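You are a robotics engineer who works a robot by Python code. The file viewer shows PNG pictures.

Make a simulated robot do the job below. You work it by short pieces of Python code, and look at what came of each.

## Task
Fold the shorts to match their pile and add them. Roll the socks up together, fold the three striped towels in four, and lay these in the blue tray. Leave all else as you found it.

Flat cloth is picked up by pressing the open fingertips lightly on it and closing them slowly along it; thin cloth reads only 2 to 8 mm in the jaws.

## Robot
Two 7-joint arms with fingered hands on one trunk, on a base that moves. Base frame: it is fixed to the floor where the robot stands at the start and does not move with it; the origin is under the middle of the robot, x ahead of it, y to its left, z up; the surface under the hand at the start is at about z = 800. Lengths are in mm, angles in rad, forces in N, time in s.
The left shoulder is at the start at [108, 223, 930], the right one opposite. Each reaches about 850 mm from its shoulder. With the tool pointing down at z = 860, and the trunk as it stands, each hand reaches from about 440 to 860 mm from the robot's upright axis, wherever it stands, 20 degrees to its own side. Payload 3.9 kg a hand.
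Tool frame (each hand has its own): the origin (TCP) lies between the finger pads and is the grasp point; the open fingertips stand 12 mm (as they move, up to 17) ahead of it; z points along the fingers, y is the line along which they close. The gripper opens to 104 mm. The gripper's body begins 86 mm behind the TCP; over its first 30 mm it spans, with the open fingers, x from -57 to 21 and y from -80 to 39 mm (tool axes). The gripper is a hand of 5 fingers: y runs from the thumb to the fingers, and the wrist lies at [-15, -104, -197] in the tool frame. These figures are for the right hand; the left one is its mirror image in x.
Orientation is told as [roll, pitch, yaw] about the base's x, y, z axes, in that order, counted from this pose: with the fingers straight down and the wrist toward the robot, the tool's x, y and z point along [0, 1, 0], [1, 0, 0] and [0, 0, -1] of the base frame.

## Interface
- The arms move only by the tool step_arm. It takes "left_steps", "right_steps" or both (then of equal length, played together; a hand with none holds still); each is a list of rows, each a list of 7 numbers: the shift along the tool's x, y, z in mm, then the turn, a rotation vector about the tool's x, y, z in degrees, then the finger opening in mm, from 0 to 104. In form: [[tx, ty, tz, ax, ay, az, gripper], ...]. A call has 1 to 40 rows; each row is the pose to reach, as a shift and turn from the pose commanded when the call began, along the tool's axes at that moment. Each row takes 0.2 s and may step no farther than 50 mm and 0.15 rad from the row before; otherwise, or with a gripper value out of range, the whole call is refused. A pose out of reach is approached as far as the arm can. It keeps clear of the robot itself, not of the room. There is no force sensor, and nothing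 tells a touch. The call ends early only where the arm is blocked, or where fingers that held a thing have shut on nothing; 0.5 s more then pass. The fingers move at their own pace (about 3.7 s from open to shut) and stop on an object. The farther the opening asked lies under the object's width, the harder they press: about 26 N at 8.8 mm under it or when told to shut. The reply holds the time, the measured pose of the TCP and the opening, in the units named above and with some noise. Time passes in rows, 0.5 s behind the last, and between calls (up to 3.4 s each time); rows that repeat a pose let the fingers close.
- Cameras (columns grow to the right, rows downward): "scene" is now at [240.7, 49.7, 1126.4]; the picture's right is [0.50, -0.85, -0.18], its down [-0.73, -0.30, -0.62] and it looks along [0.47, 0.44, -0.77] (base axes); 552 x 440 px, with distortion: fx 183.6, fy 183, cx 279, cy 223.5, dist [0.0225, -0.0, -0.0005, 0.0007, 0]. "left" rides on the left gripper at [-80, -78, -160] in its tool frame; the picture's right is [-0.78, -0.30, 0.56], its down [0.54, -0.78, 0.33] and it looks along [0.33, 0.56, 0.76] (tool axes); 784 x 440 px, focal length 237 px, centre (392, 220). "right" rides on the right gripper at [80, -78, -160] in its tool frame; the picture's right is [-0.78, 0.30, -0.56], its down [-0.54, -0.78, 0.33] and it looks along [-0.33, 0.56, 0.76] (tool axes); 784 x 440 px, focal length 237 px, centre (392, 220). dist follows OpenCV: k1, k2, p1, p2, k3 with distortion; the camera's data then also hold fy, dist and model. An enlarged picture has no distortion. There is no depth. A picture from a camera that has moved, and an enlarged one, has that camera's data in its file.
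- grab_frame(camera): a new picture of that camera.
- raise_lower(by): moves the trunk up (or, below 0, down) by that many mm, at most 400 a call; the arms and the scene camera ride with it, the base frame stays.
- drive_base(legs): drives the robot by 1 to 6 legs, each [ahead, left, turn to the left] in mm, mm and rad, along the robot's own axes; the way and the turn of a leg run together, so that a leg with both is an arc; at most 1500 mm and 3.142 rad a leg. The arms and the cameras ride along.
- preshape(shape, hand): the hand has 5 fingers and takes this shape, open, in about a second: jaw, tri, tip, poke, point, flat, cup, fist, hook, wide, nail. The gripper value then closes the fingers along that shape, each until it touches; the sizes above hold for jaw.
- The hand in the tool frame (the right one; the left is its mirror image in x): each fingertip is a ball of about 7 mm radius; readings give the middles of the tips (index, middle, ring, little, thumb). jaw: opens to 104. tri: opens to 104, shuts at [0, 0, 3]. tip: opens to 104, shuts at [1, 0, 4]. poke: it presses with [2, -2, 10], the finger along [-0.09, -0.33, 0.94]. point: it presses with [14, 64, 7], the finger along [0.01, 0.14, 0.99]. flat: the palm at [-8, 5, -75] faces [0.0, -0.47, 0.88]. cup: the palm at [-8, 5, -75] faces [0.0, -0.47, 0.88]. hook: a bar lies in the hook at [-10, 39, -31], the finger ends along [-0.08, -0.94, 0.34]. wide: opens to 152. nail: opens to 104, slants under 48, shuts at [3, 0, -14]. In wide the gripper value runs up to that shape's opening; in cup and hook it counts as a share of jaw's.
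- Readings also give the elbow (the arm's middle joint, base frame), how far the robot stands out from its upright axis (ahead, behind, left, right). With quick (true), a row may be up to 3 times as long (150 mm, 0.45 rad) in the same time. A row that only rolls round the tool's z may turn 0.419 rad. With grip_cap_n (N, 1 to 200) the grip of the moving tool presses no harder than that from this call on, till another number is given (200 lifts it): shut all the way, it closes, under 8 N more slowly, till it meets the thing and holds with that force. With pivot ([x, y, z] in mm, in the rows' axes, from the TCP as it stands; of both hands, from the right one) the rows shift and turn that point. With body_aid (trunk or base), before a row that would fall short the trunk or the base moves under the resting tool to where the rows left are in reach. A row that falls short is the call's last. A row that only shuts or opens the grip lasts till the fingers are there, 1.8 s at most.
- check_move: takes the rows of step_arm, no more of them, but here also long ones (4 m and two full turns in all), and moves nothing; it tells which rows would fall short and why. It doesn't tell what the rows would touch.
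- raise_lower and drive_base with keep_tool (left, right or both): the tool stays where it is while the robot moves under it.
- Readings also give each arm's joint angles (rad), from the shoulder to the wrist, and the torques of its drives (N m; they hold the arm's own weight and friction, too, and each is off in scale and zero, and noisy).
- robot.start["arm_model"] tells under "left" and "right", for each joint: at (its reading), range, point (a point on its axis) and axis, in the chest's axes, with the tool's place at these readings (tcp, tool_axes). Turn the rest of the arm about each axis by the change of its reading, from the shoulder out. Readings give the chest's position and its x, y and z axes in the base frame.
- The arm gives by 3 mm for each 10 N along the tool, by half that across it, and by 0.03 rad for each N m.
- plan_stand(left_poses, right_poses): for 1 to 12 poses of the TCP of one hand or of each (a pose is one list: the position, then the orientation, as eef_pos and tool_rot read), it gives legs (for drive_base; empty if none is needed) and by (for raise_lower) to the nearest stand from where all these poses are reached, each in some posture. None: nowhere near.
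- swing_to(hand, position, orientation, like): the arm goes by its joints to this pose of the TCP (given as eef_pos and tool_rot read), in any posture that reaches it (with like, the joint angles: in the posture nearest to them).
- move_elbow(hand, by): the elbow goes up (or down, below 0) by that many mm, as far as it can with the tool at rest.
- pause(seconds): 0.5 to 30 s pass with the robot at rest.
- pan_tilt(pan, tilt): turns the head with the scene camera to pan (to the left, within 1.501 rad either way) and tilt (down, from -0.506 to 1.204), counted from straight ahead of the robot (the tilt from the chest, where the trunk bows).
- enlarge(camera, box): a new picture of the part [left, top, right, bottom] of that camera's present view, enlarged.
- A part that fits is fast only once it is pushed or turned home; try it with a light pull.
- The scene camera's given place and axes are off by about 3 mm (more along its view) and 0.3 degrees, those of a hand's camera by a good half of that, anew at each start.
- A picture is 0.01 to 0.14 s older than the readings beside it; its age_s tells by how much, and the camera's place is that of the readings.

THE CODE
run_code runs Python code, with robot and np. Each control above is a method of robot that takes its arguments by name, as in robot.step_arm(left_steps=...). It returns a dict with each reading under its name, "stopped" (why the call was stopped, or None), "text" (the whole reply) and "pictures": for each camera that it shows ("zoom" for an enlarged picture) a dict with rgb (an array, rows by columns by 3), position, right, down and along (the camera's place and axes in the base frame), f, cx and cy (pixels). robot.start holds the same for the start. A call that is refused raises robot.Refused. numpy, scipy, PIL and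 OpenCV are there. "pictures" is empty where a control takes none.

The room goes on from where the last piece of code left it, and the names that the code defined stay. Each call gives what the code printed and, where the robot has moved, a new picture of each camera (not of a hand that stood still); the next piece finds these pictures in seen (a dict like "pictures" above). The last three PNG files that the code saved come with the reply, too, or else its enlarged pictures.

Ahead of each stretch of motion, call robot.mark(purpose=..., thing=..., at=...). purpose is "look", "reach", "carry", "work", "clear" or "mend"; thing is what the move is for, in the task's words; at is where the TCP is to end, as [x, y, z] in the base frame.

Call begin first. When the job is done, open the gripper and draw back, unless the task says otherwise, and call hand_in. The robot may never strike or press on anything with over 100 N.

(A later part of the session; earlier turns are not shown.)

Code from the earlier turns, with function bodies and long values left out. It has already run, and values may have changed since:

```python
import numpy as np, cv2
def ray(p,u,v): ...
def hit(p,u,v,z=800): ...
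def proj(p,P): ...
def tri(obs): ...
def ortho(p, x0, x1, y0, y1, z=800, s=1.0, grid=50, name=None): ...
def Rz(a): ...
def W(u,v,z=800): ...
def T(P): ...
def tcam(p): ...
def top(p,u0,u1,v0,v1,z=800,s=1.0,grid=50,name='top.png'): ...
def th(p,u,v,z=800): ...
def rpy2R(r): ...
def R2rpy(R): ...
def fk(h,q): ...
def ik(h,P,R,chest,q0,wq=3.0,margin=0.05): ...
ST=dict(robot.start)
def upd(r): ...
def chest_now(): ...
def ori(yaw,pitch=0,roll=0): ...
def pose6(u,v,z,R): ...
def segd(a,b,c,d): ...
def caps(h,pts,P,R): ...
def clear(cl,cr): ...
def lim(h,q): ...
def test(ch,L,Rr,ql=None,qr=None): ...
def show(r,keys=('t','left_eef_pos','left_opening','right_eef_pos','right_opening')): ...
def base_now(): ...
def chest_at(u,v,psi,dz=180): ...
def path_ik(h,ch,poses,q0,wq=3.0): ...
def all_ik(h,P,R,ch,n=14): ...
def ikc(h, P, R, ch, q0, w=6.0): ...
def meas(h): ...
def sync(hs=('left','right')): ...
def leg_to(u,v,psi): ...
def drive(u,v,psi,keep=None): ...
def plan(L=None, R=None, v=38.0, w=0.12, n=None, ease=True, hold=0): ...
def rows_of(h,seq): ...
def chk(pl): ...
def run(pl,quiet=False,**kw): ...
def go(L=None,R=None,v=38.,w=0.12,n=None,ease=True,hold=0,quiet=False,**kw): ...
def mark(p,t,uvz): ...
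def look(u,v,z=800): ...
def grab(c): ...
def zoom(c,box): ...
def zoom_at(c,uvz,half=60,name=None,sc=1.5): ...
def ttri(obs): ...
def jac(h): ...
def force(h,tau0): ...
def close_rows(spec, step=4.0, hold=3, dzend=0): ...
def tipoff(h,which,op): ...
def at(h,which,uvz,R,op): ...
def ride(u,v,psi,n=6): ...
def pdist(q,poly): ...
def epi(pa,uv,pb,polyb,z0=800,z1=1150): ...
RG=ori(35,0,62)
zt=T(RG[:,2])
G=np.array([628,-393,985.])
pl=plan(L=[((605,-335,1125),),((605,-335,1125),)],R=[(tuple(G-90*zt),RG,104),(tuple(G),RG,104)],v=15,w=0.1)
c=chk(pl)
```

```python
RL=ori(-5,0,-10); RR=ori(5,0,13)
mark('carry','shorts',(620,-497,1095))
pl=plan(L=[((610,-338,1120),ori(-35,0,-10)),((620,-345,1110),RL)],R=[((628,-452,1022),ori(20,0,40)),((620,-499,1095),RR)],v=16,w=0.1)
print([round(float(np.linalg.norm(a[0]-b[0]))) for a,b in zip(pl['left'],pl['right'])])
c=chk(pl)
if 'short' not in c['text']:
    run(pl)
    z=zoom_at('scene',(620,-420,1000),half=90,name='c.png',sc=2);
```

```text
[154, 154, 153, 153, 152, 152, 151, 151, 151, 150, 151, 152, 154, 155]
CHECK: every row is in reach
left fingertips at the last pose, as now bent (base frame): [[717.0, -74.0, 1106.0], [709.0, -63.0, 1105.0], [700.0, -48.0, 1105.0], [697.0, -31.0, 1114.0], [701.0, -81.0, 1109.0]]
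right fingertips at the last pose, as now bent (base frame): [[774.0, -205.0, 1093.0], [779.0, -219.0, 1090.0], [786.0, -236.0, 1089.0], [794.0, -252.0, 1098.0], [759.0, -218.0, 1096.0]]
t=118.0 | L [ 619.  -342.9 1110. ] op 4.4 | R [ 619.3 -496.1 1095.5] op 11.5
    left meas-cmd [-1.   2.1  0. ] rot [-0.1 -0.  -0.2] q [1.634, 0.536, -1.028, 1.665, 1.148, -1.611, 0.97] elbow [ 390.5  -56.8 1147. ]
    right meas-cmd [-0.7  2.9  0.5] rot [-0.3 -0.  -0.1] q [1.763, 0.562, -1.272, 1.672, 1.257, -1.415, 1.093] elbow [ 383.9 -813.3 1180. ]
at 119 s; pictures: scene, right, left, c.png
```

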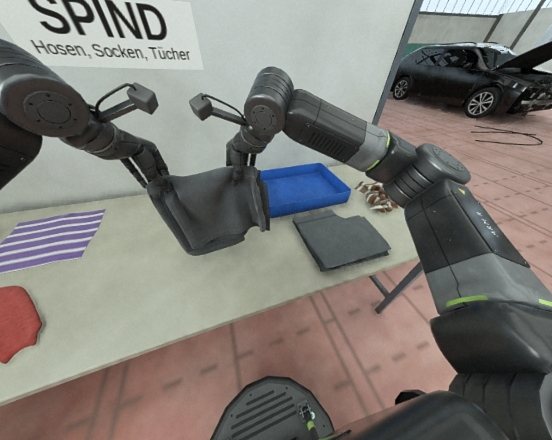

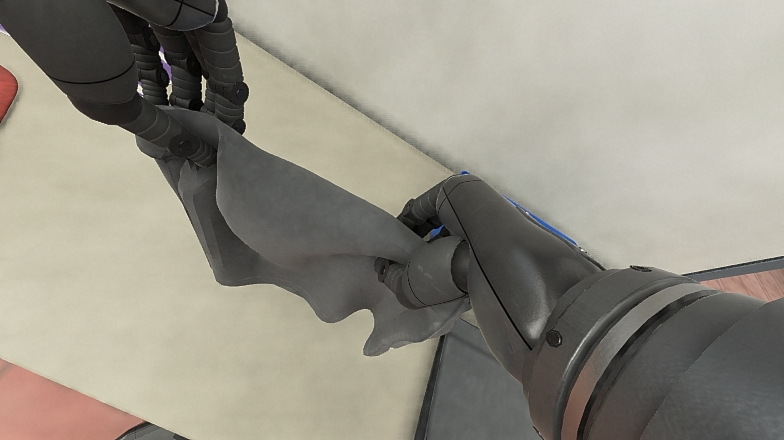

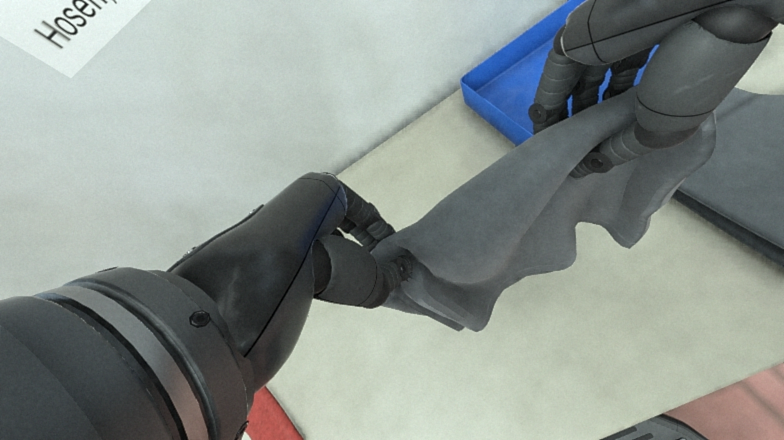

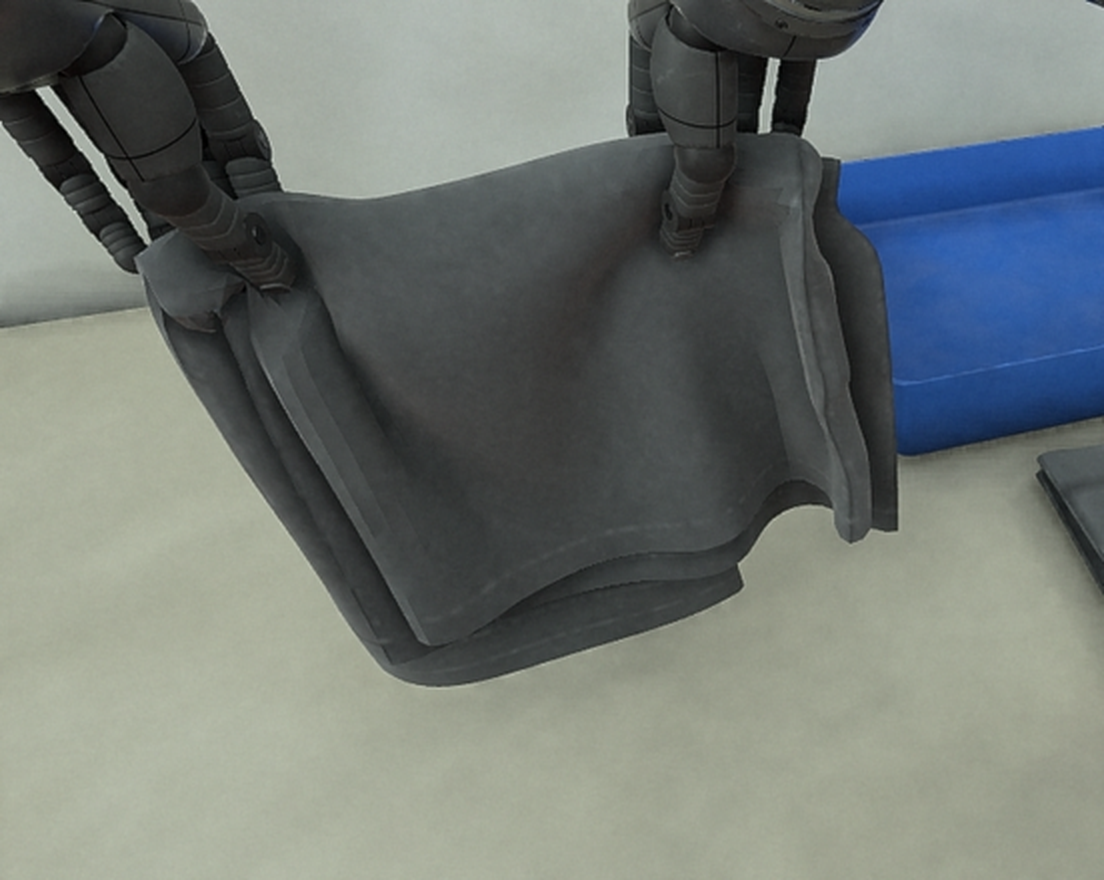

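```python
ub=0
ch=chest_at(ub,-843,0)
ql,qr=ST['left_joint angles'],ST['right_joint angles']
for U,zz,pt in[(715,1085,10),(680,1020,20),(590,930,38),(487,862,48),(430,875,48)]:
    ql,el,pl_=ikc('left',W(U,-762,zz),ori(-5,pt,-10),ch,ql); qr,er,pr_=ikc('right',W(U+10,-924,zz-8),ori(5,pt,13),ch,qr)
    print(U,round(el),np.round(ql,2).tolist(),T(pl_[3]),round(er),np.round(qr,2).tolist(),T(pr_[3]),round(clear(caps('left',pl_,W(U,-762,zz),ori(-5,pt,-10)),caps('right',pr_,W(U+10,-924,zz-8),ori(5,pt,13)))))
mark('carry','shorts',(550,-762,1110))
drive(ub,-848,0)
look(600,-850,880); sync(); print(base_now())
```

```text
715 0 [1.7, 0.3, -1.25, 0.98, 1.11, -1.11, 0.64] [ 343.7 -540.2 1164.6] 0 [1.67, 0.29, -1.21, 0.92, 1.13, -1.07, 0.59] [  345.5 -1141.6  1155.1] 29
680 0 [1.44, 0.48, -1.18, 1.43, 0.73, -1.03, 0.93] [ 321.1 -484.3 1088.7] 0 [1.41, 0.47, -1.14, 1.38, 0.75, -0.97, 0.88] [  320.5 -1198.8  1076.5] 33
590 0 [0.73, 0.52, -0.81, 1.92, -0.03, -0.95, 1.01] [ 218.  -470.3  917.8] 0 [0.73, 0.53, -0.8, 1.86, 0.01, -0.85, 1.01] [  216.5 -1217.8   916.9] 39
487 0 [0.2, 0.5, -0.71, 2.11, -0.64, -0.72, 1.17] [  81.2 -474.8  849.1] 0 [0.2, 0.5, -0.67, 2.05, -0.6, -0.63, 1.19] [   81.7 -1211.7   848.6] 41
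430 0 [0.07, 0.54, -0.73, 2.28, -0.71, -0.8, 1.16] [  42.2 -463.4  850.3] 0 [0.07, 0.55, -0.69, 2.24, -0.68, -0.71, 1.2] [   43.8 -1226.8   851.8] 41
t=121.7 | L [ 548.9 -750.7 1109.5] op 4.4 | R [ 549.7 -904.  1095.3] op 11.5
base [  -1.9 -846.7    0.4]
(np.float64(-2.0507963152679873), np.float64(-847.1054504809147), np.float64(0.4030324713906979))
at 124 s; pictures: scene, right, left
```

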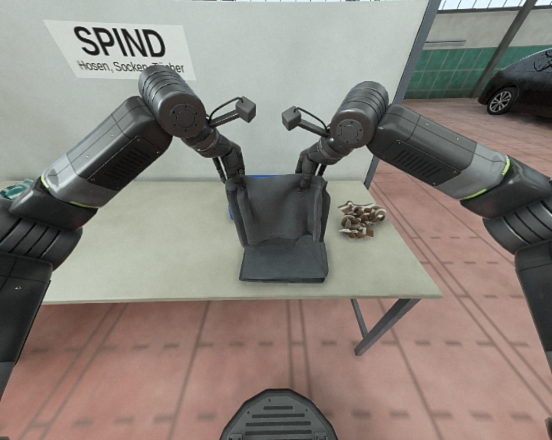

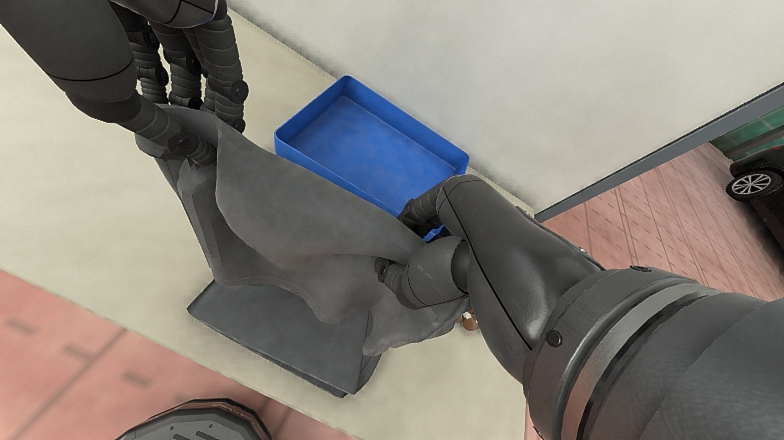

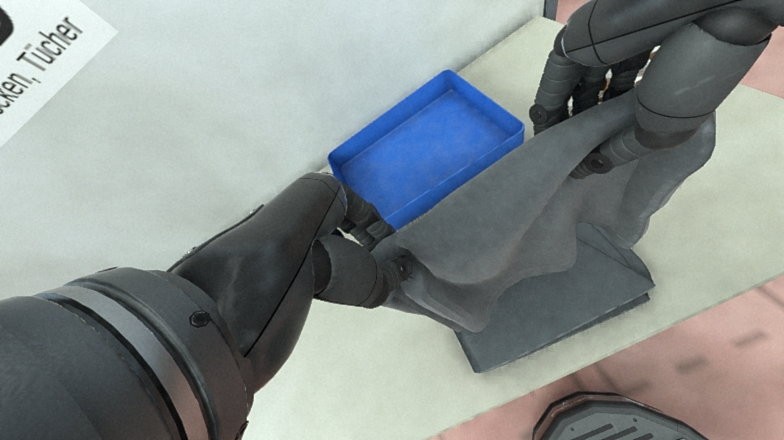

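```python
Pq=dict(seen)
z=zoom_at('scene',(560,-850,930),half=80,name='c.png',sc=2)
print('pile near-left',ttri([(Pq['left'],474,371),(Pq['right'],187,307)]),'near-right',ttri([(Pq['left'],654,287),(Pq['right'],356,394)]))
print('hem inner corner',ttri([(Pq['left'],478,331),(Pq['right'],222,285)]))
print('hem outer corner',ttri([(Pq['left'],629,248),(Pq['right'],368,356)]))
zoom_at('left',(560,-830,930),half=200,name='a.png',sc=1.4)
zoom_at('right',(560,-830,930),half=200,name='b.png',sc=1.4);
```

```text
pile near-left (array([ 459.2, -724.6,  838.7]), array([0.7, 0.7])) near-right (array([  455.6, -1000.7,   830.1]), array([2.6, 2.6]))
hem inner corner (array([ 496. , -767.7,  928.2]), array([0.1, 0.1]))
hem outer corner (array([ 499.4, -963.7,  941.8]), array([1.1, 1.1]))
at 124 s; pictures: c.png, a.png, b.png
```

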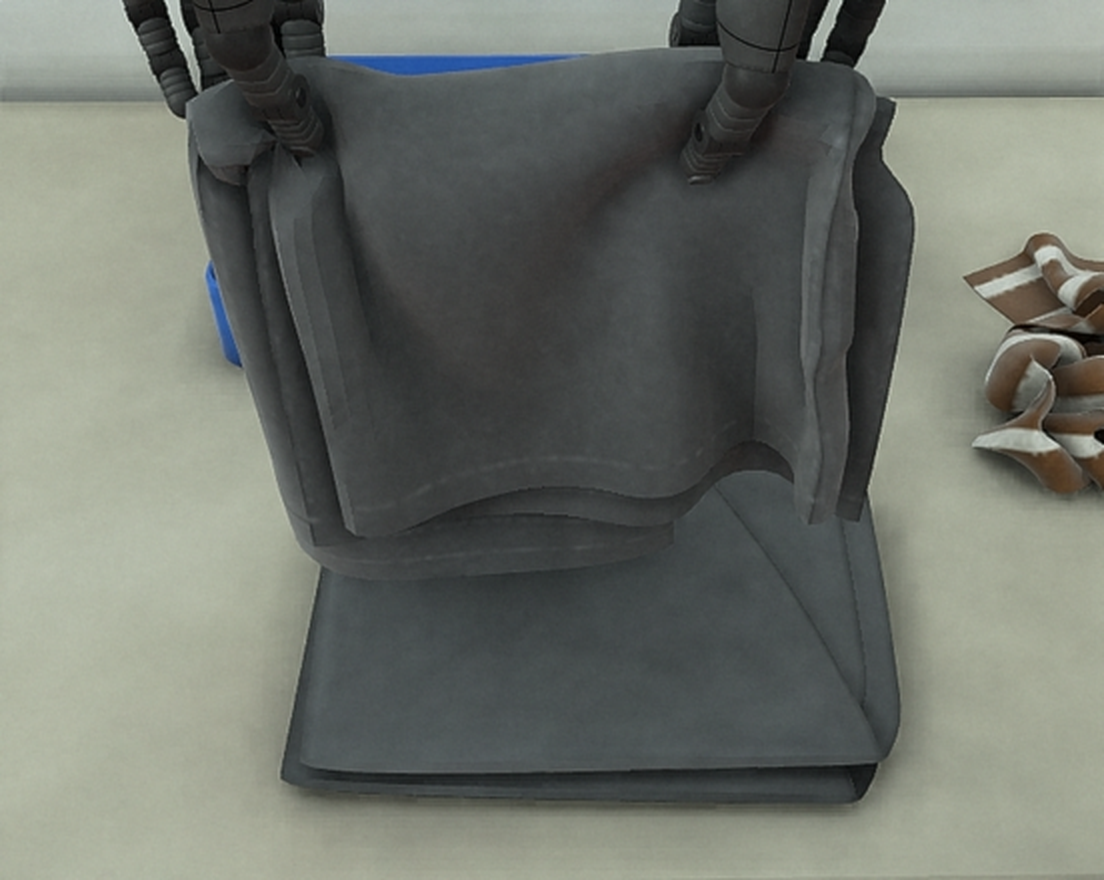

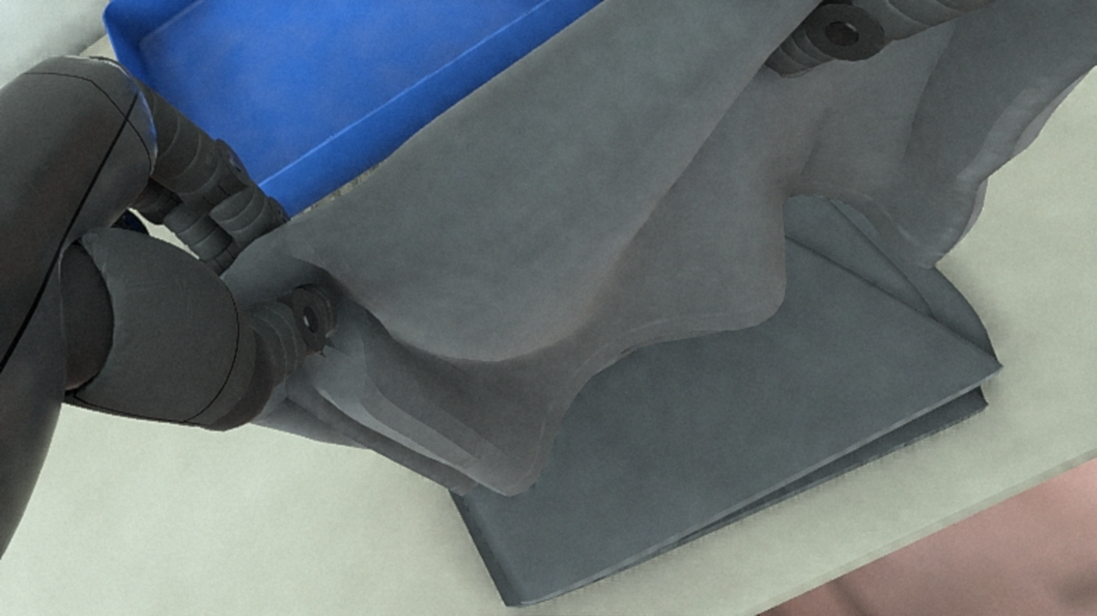

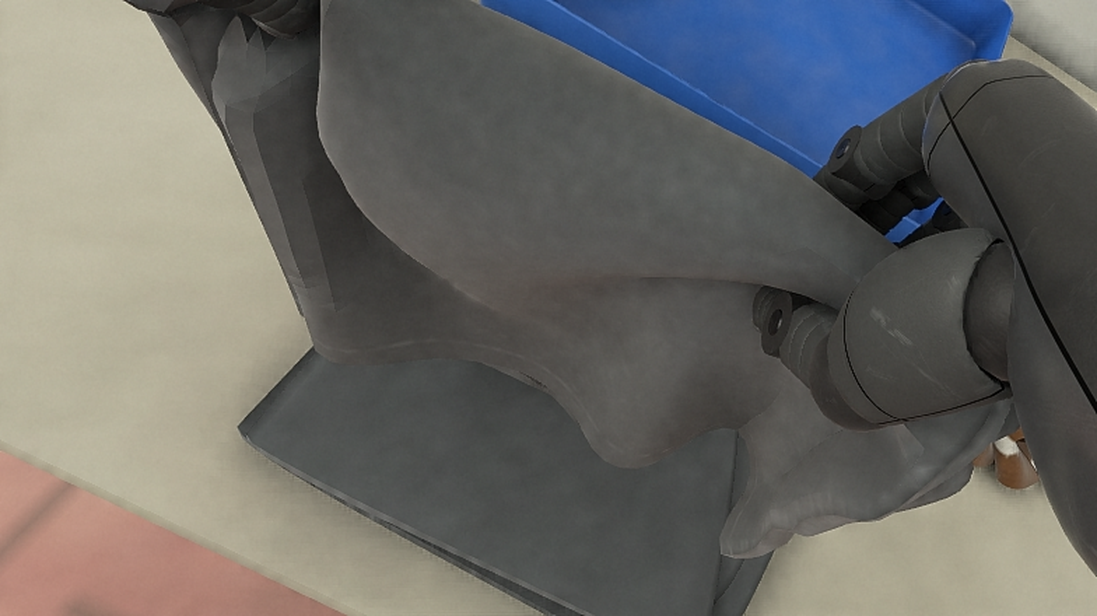

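```python
path=[(660,1100,30),(660,1050,40),(635,1005,44),(575,972,47),(520,920,50),(490,868,52)]
Lw=[((U,-758,zz),ori(-5,pt,-10)) for U,zz,pt in path]
Rw=[((U+15*np.sin(np.radians(pt)),-919,zz-15*np.cos(np.radians(pt))*(1 if i<5 else 0.2)),ori(5,pt,11)) for i,(U,zz,pt) in enumerate(path)]
mark('carry','shorts',Lw[-1][0])
pl=plan(L=Lw[:4],R=Rw[:4],v=20,w=0.09)
c=chk(pl)
if 'short' not in c['text']:
    run(pl)
    z=zoom_at('scene',(600,-850,880),half=80,name='c.png',sc=2)
```

```text
CHECK: every row is in reach
left fingertips at the last pose, as now bent (base frame): [[836.0, -474.0, 979.0], [830.0, -461.0, 975.0], [823.0, -447.0, 971.0], [811.0, -434.0, 979.0], [823.0, -479.0, 969.0]]
right fingertips at the last pose, as now bent (base frame): [[905.0, -609.0, 971.0], [913.0, -622.0, 968.0], [920.0, -639.0, 967.0], [922.0, -657.0, 973.0], [893.0, -619.0, 959.0]]
t=128.4 | L [ 574.6 -758.   972. ] op 4.2 | R [ 587.2 -918.6  961.1] op 8.4
    left meas-cmd [-0.4 -0.   0. ] rot [0.1 0.1 0.1] q [0.929, 0.696, -1.096, 2.047, -0.222, -0.984, 1.368] elbow [ 232.7 -424.4  975. ]
    right meas-cmd [ 1.2  0.4 -0.7] rot [-0.1  0.2  0.1] q [1.105, 0.714, -1.328, 1.983, -0.264, -0.979, 1.581] elbow [  257.2 -1266.7  1011. ]
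at 129 s; pictures: scene, right, left, c.png
```

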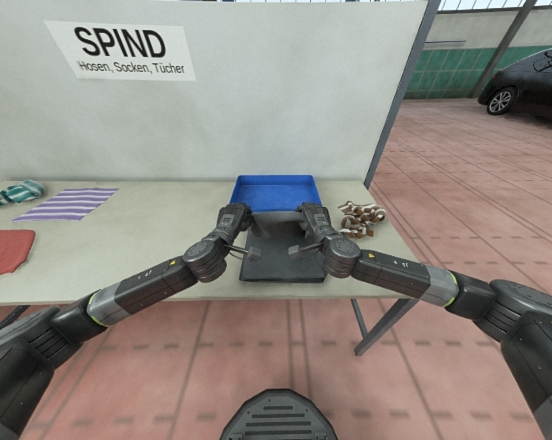

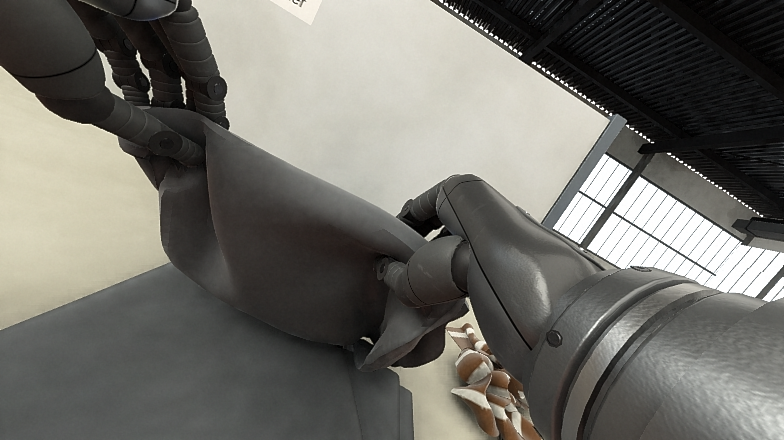

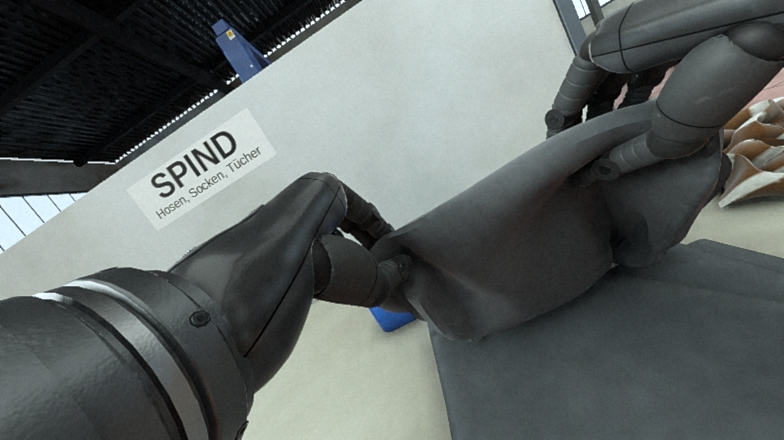

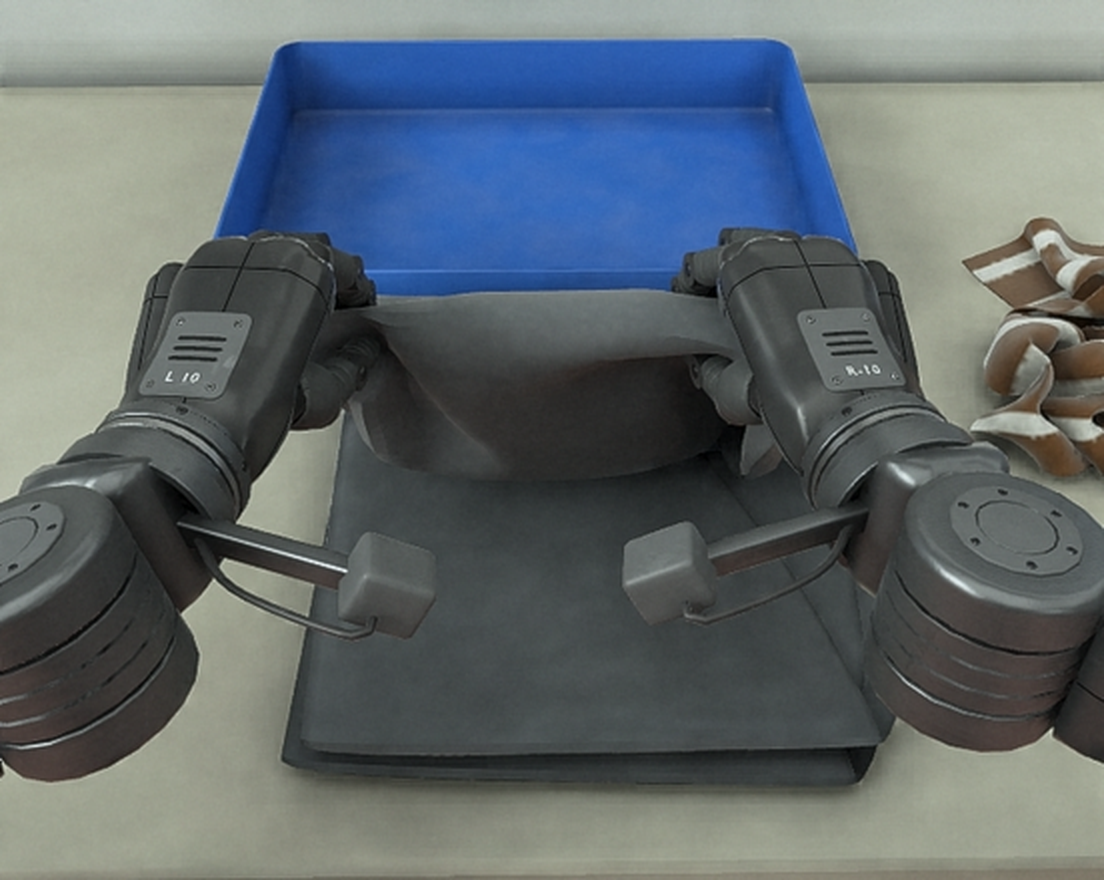

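```python
zoom_at('right',(620,-960,870),half=100,name='a.png',sc=1.4)
zoom_at('left',(620,-930,870),half=120,name='b.png',sc=1.4);
```

```text
at 129 s; pictures: a.png, b.png
```

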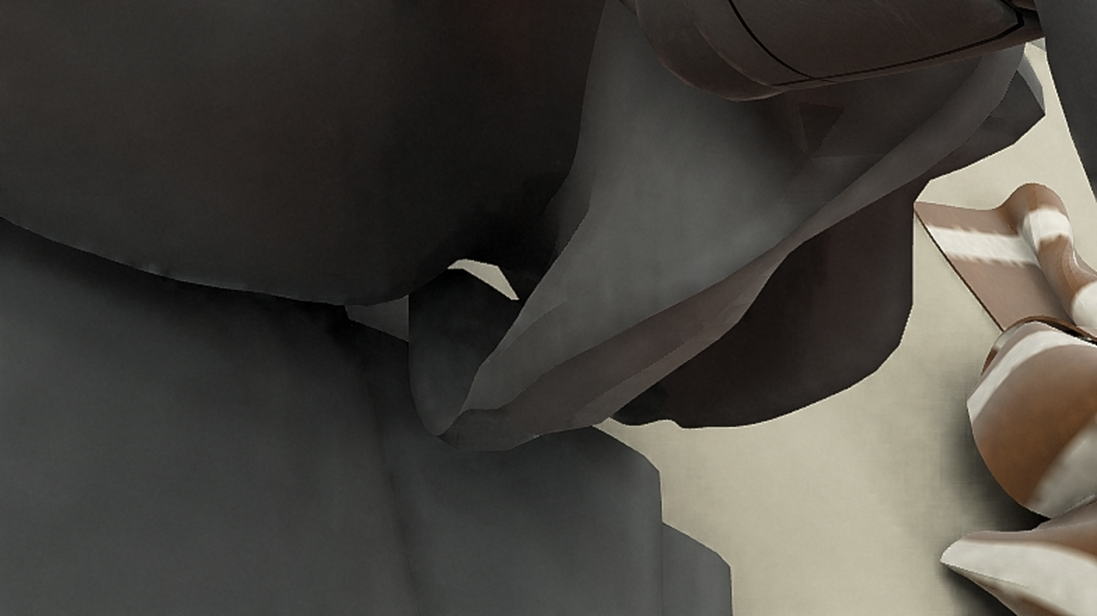

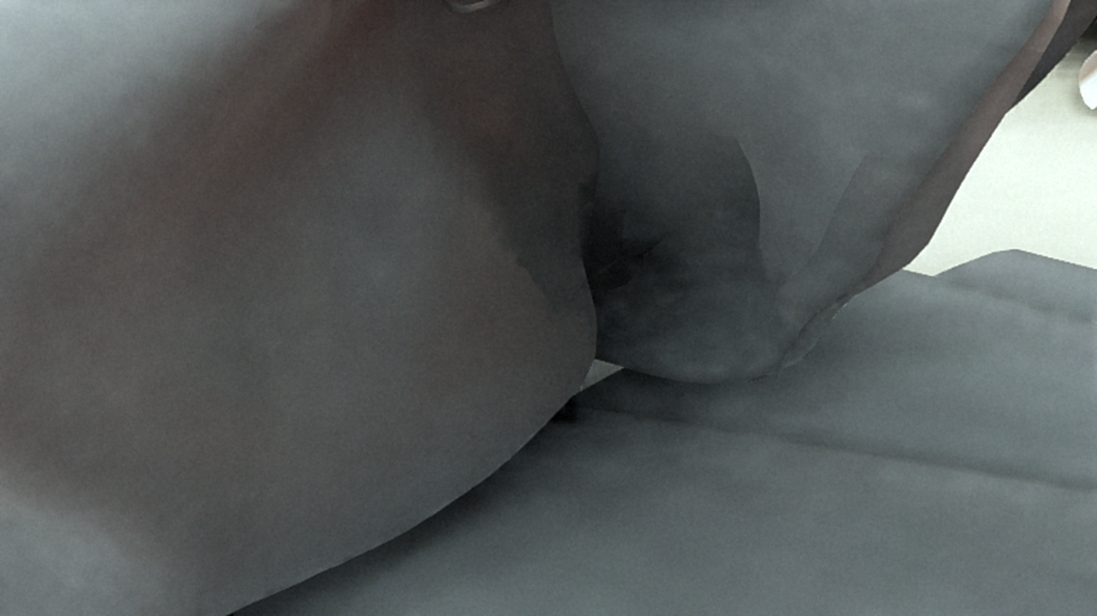

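```python
Lw=[((520,-758,920),ori(-5,50,-14)),((482,-758,868),ori(-5,52,-14))]
Rw=[((538,-920,910),ori(5,50,4)),((503,-921,866),ori(5,52,3))]
pl=plan(L=Lw,R=Rw,v=15,w=0.09)
c=chk(pl)
if 'short' not in c['text']:
    run(pl)
    z=zoom_at('scene',(600,-850,860),half=70,name='c.png',sc=2)
```

```text
CHECK: every row is in reach
left fingertips at the last pose, as now bent (base frame): [[751.0, -511.0, 876.0], [745.0, -498.0, 872.0], [739.0, -483.0, 867.0], [727.0, -469.0, 873.0], [738.0, -516.0, 865.0]]
right fingertips at the last pose, as now bent (base frame): [[830.0, -642.0, 876.0], [837.0, -658.0, 874.0], [841.0, -674.0, 872.0], [840.0, -693.0, 879.0], [818.0, -652.0, 864.0]]
t=131.4 | L [ 480.9 -758.6  868.4] op 4.2 | R [ 503.9 -920.5  866.2] op 8.4
    left meas-cmd [-1.1 -0.6  0.4] rot [-0.   0.1 -0.1] q [0.503, 0.768, -1.127, 2.115, -0.852, -0.871, 1.709] elbow [ 140.6 -406.2  917. ]
    right meas-cmd [0.9 0.5 0.2] rot [ 0.1 -0.1  0.1] q [0.822, 0.679, -1.478, 2.049, -0.773, -1.246, 1.693] elbow [  215.8 -1256.8   945. ]
at 131 s; pictures: scene, right, left, c.png
```

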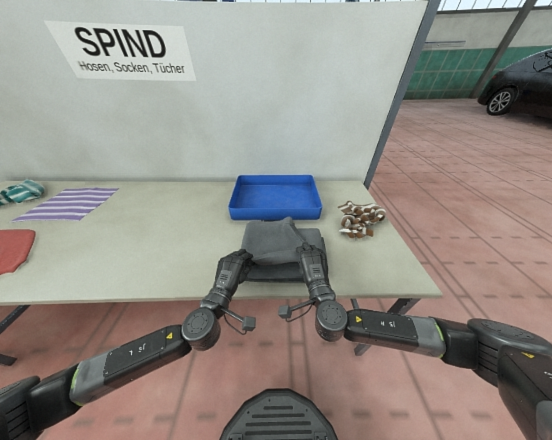

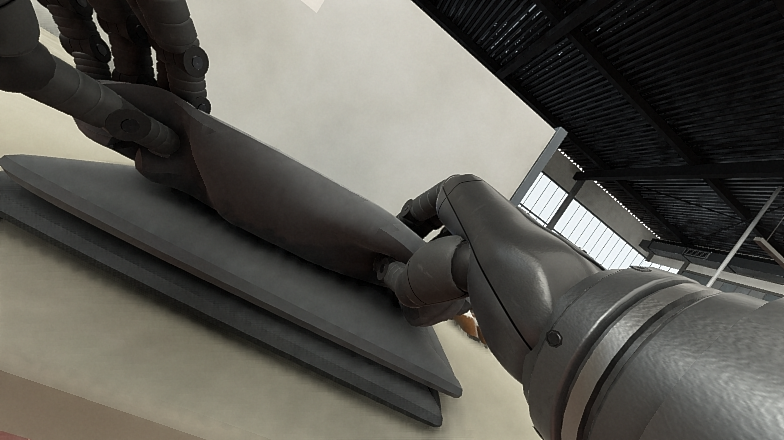

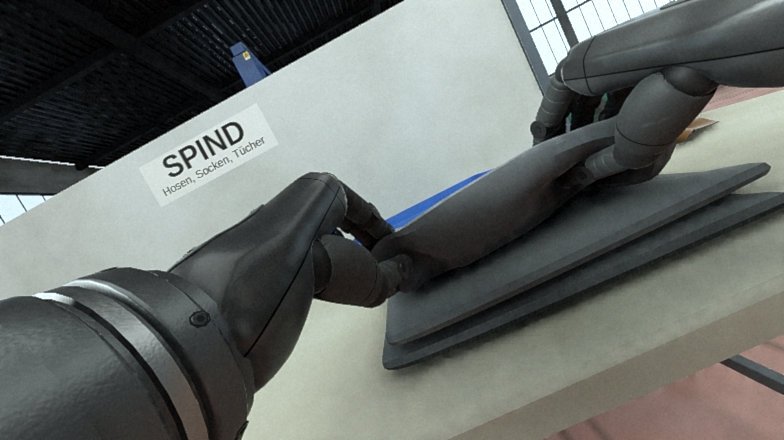

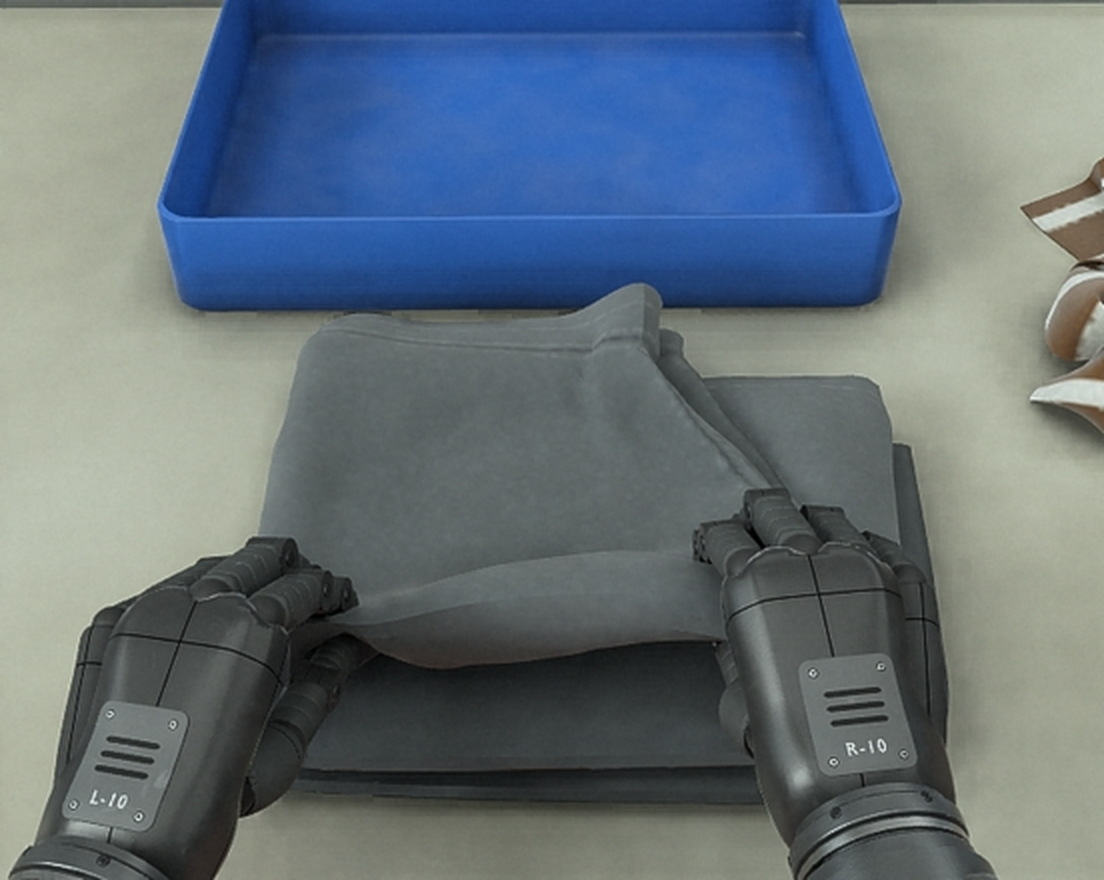

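```python
top(z,400,800,-1100,-640,z=852,s=2,name='a.png')
zoom_at('scene',(580,-950,850),half=30,name='b.png',sc=2);
print([th(z,a/2,b/2,835).round() for a,b in[(300,768),(880,380),(890,770)]])
```

```text
[array([ 443., -744.,  835.]), array([  673., -1022.,   835.]), array([ 439., -985.,  835.])]
at 131 s; pictures: a.png, b.png
```

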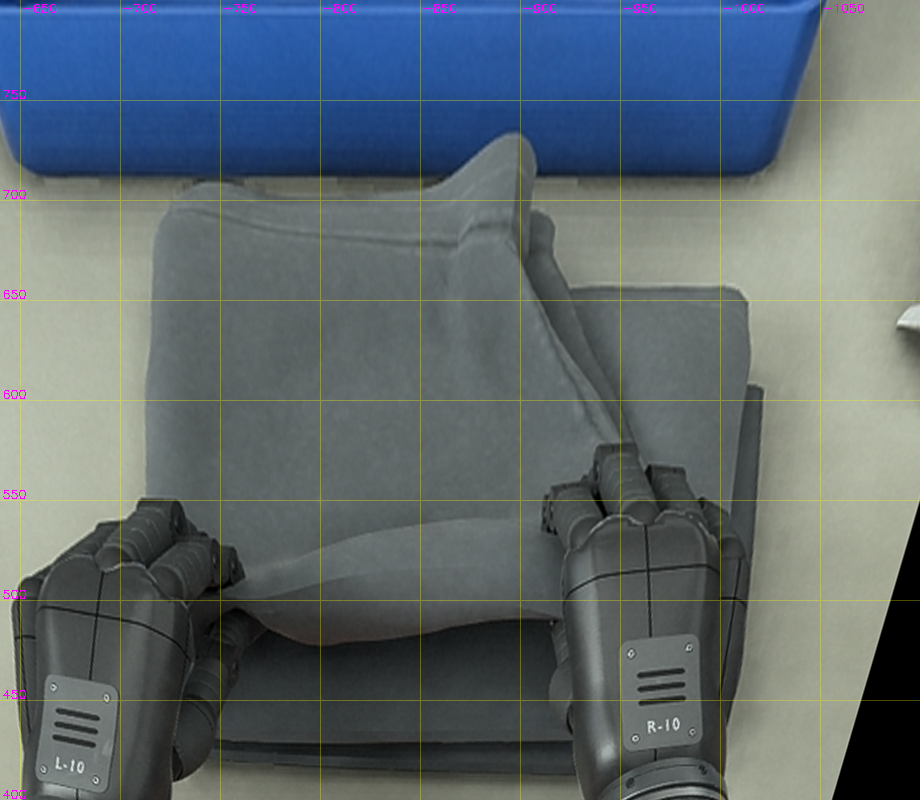

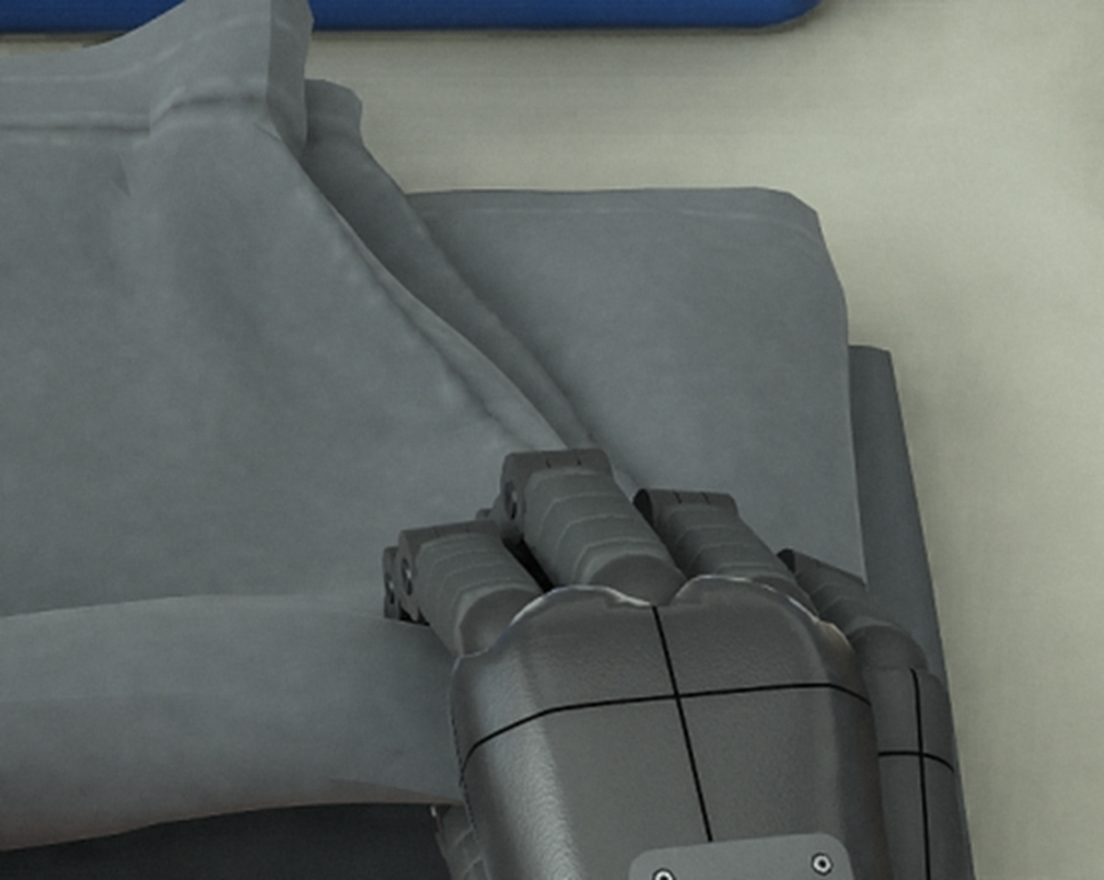

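```python
mark('clear','shorts',(400,-758,930))
go(L=[((478,-758,868),None,14),((474,-758,868),None,40),((425,-752,876),None,55),((400,-720,930),ori(-12,35,-10),60)],
   R=[((498,-921,866),None,16),((494,-921,867),None,40),((425,-926,876),None,55),((400,-955,930),ori(12,35,6),60)],v=14,w=0.1)
z=zoom_at('scene',(600,-850,860),half=70,name='c.png',sc=2)
top(z,400,800,-1100,-640,z=852,s=2,name='a.png');
```

```text
t=134.9 | L [ 403.1 -729.7  913.8] op 58.4 | R [ 404.7 -944.2  910.3] op 58.8
    left meas-cmd [  3.1  -9.7 -16.2] rot [ 0.3 -3.6  0.9] q [0.578, 1.011, -1.114, 2.512, -0.342, -1.042, 1.438] elbow [ 127.2 -352.9  978. ]
    right meas-cmd [  4.7  10.8 -19.7] rot [ 2.  -4.2 -2.3] q [0.838, 0.915, -1.44, 2.506, -0.436, -1.311, 1.501] elbow [  182.8 -1314.6   986. ]
at 135 s; pictures: scene, right, left, c.png, a.png
```

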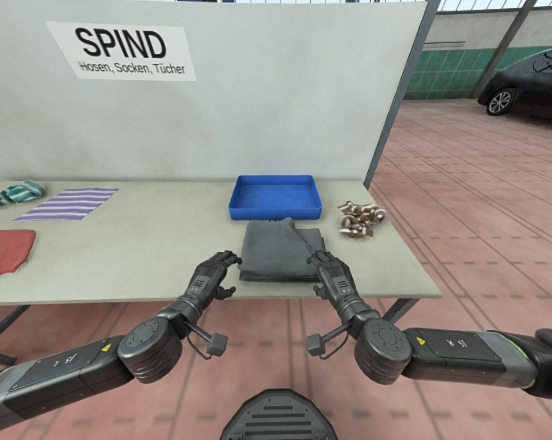

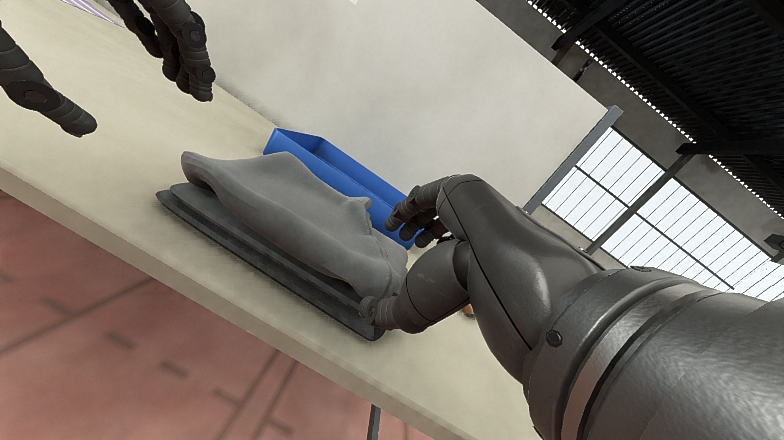

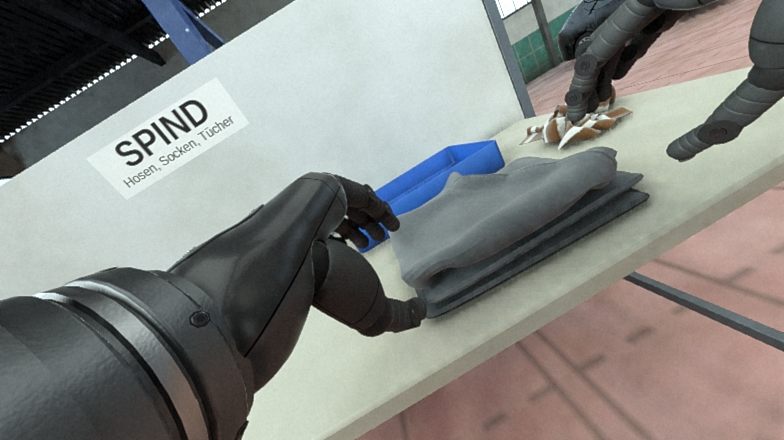

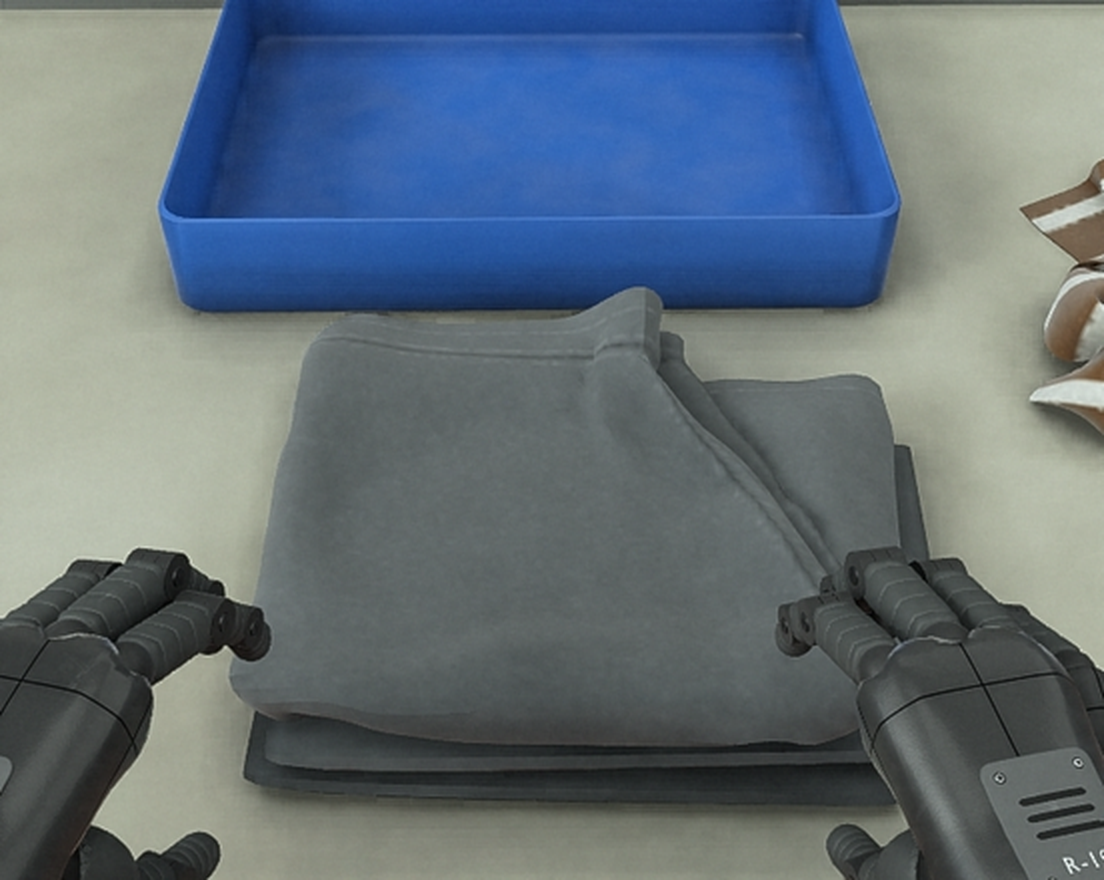

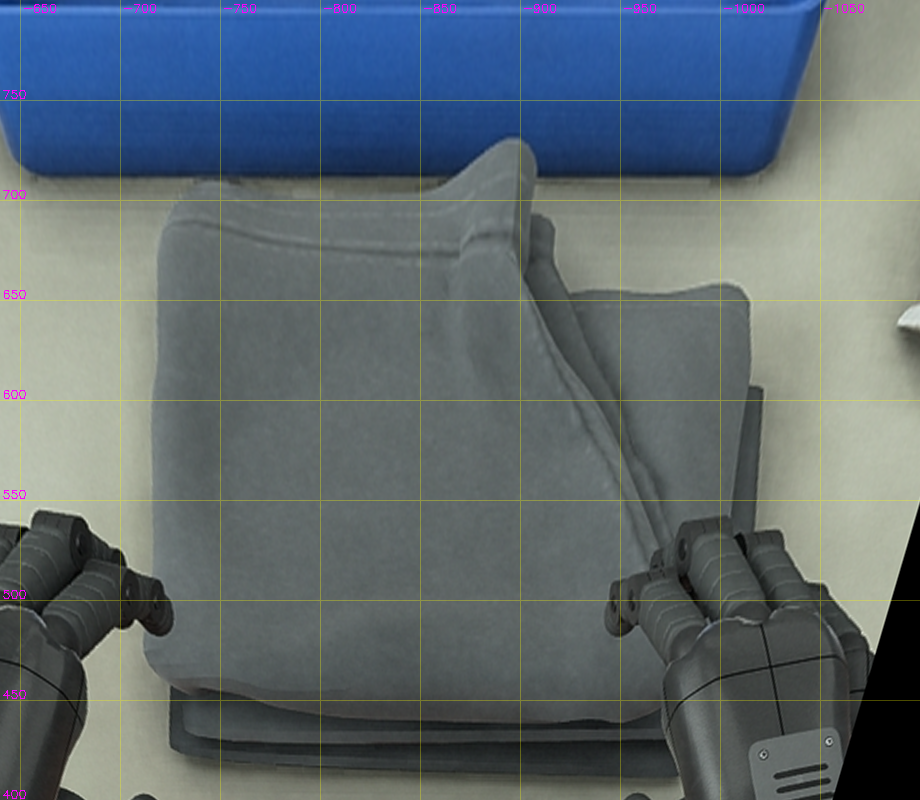

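```python
sync()
u,v,psi=base_now()
mark('reach','socks',(690,700,812))
pl=plan(L=[((450,-705,955),ori(-25,22,-8),50),((570,-620,960),ori(-70,0,0),40)],R=[((450,-950,950),ori(15,22,5),50),((490,-900,960),ori(30,0,0),40)],v=35,w=0.13)
c=chk(pl)
if 'short' not in c['text']:
    run(pl)
    drive(70,150,0)
    look(650,550); sync()
```

```text
CHECK: every row is in reach
left fingertips at the last pose, as now bent (base frame): [[788.0, -381.0, 955.0], [800.0, -369.0, 955.0], [813.0, -357.0, 959.0], [825.0, -349.0, 971.0], [742.0, -322.0, 956.0]]
right fingertips at the last pose, as now bent (base frame): [[819.0, -607.0, 956.0], [832.0, -617.0, 956.0], [845.0, -626.0, 960.0], [860.0, -634.0, 972.0], [779.0, -669.0, 957.0]]
t=138.4 | L [ 571.5 -619.6  959.4] op 40.1 | R [ 490.7 -900.2  959.6] op 40.5
    left meas-cmd [ 1.5  0.4 -0.6] rot [-0.3 -0.1 -0. ] q [1.468, 0.78, -1.211, 1.278, 1.838, -1.292, -0.791] elbow [ 270.8 -403.5 1104. ]
    right meas-cmd [ 0.7 -0.2 -0.4] rot [-0.2  0.3 -0. ] q [1.499, 0.639, -1.335, 1.937, 1.075, -1.283, 0.787] elbow [  303.8 -1246.1  1105. ]
t=144.1 | L [650.5 382.5 959.4] op 40.1 | R [567.5 102.5 959.6] op 40.5
base [ 77.3 159.6  -0.3]
at 146 s; pictures: scene, right, left
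```

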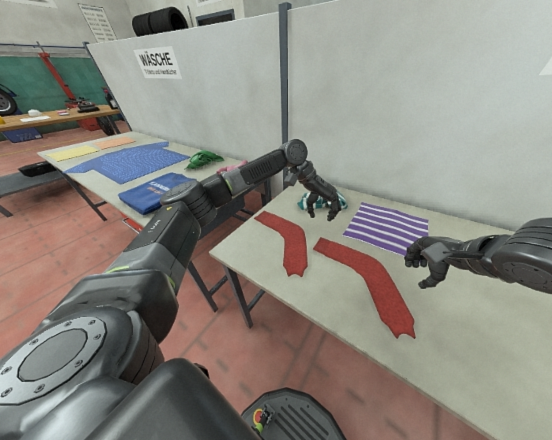

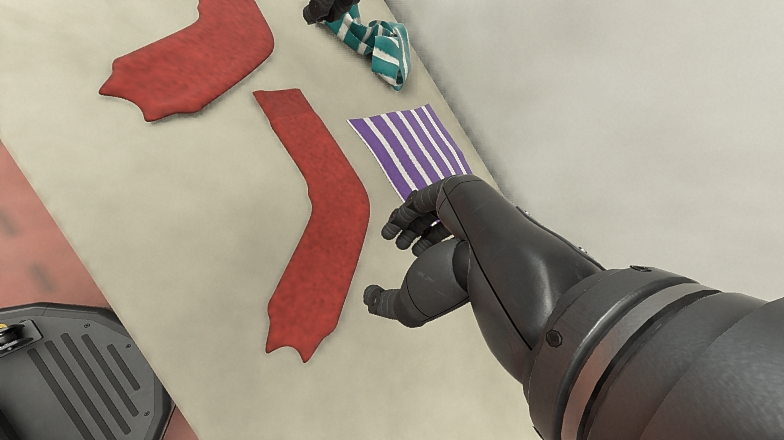

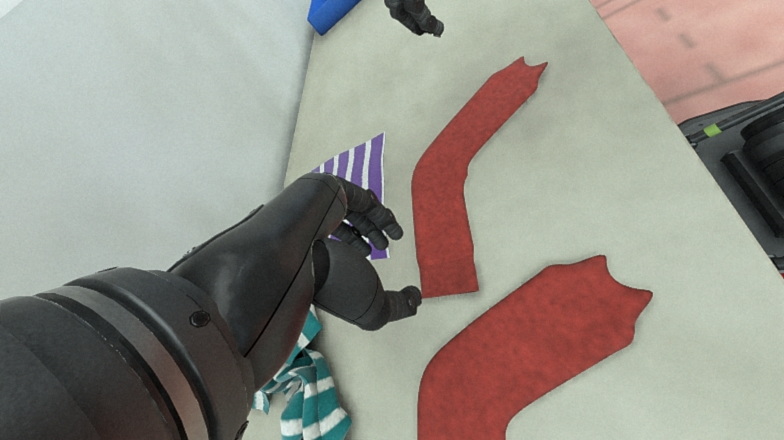

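```python
Pq=dict(seen); PS=Pq
print('B cuff near',ttri([(Pq['left'],479,291),(Pq['right'],253,92)]))
print('B cuff far',ttri([(Pq['left'],422,298),(Pq['right'],299,89.5)]))
print('B toe',ttri([(Pq['left'],548,62.5),(Pq['right'],265,351.5)]),ttri([(Pq['left'],523,57),(Pq['right'],305,363)]))
print('A toe',ttri([(Pq['left'],652.5,293),(Pq['right'],99,92)]),ttri([(Pq['left'],604,255.5),(Pq['right'],147,121)]))
z=zoom_at('scene',(620,400,805),half=110,name='c.png',sc=2)
top(z,420,800,0,800,z=807,s=1.6,name='a.png')
top(Pq['left'],420,800,0,800,z=807,s=1.6,name='b.png');
```

```text
B cuff near (array([628.4, 390.8, 810.8]), array([0.5, 0.5]))
B cuff far (array([706.5, 393.1, 807.2]), array([1.3, 1.3]))
B toe (array([478.8,  84.1, 809.7]), array([0.5, 0.5])) (array([503.4,  45.6, 808. ]), array([0.8, 0.8]))
A toe (array([479.3, 405.9, 807. ]), array([0.5, 0.5])) (array([501.3, 367.4, 806.2]), array([0.5, 0.5]))
at 146 s; pictures: c.png, a.png, b.png
```

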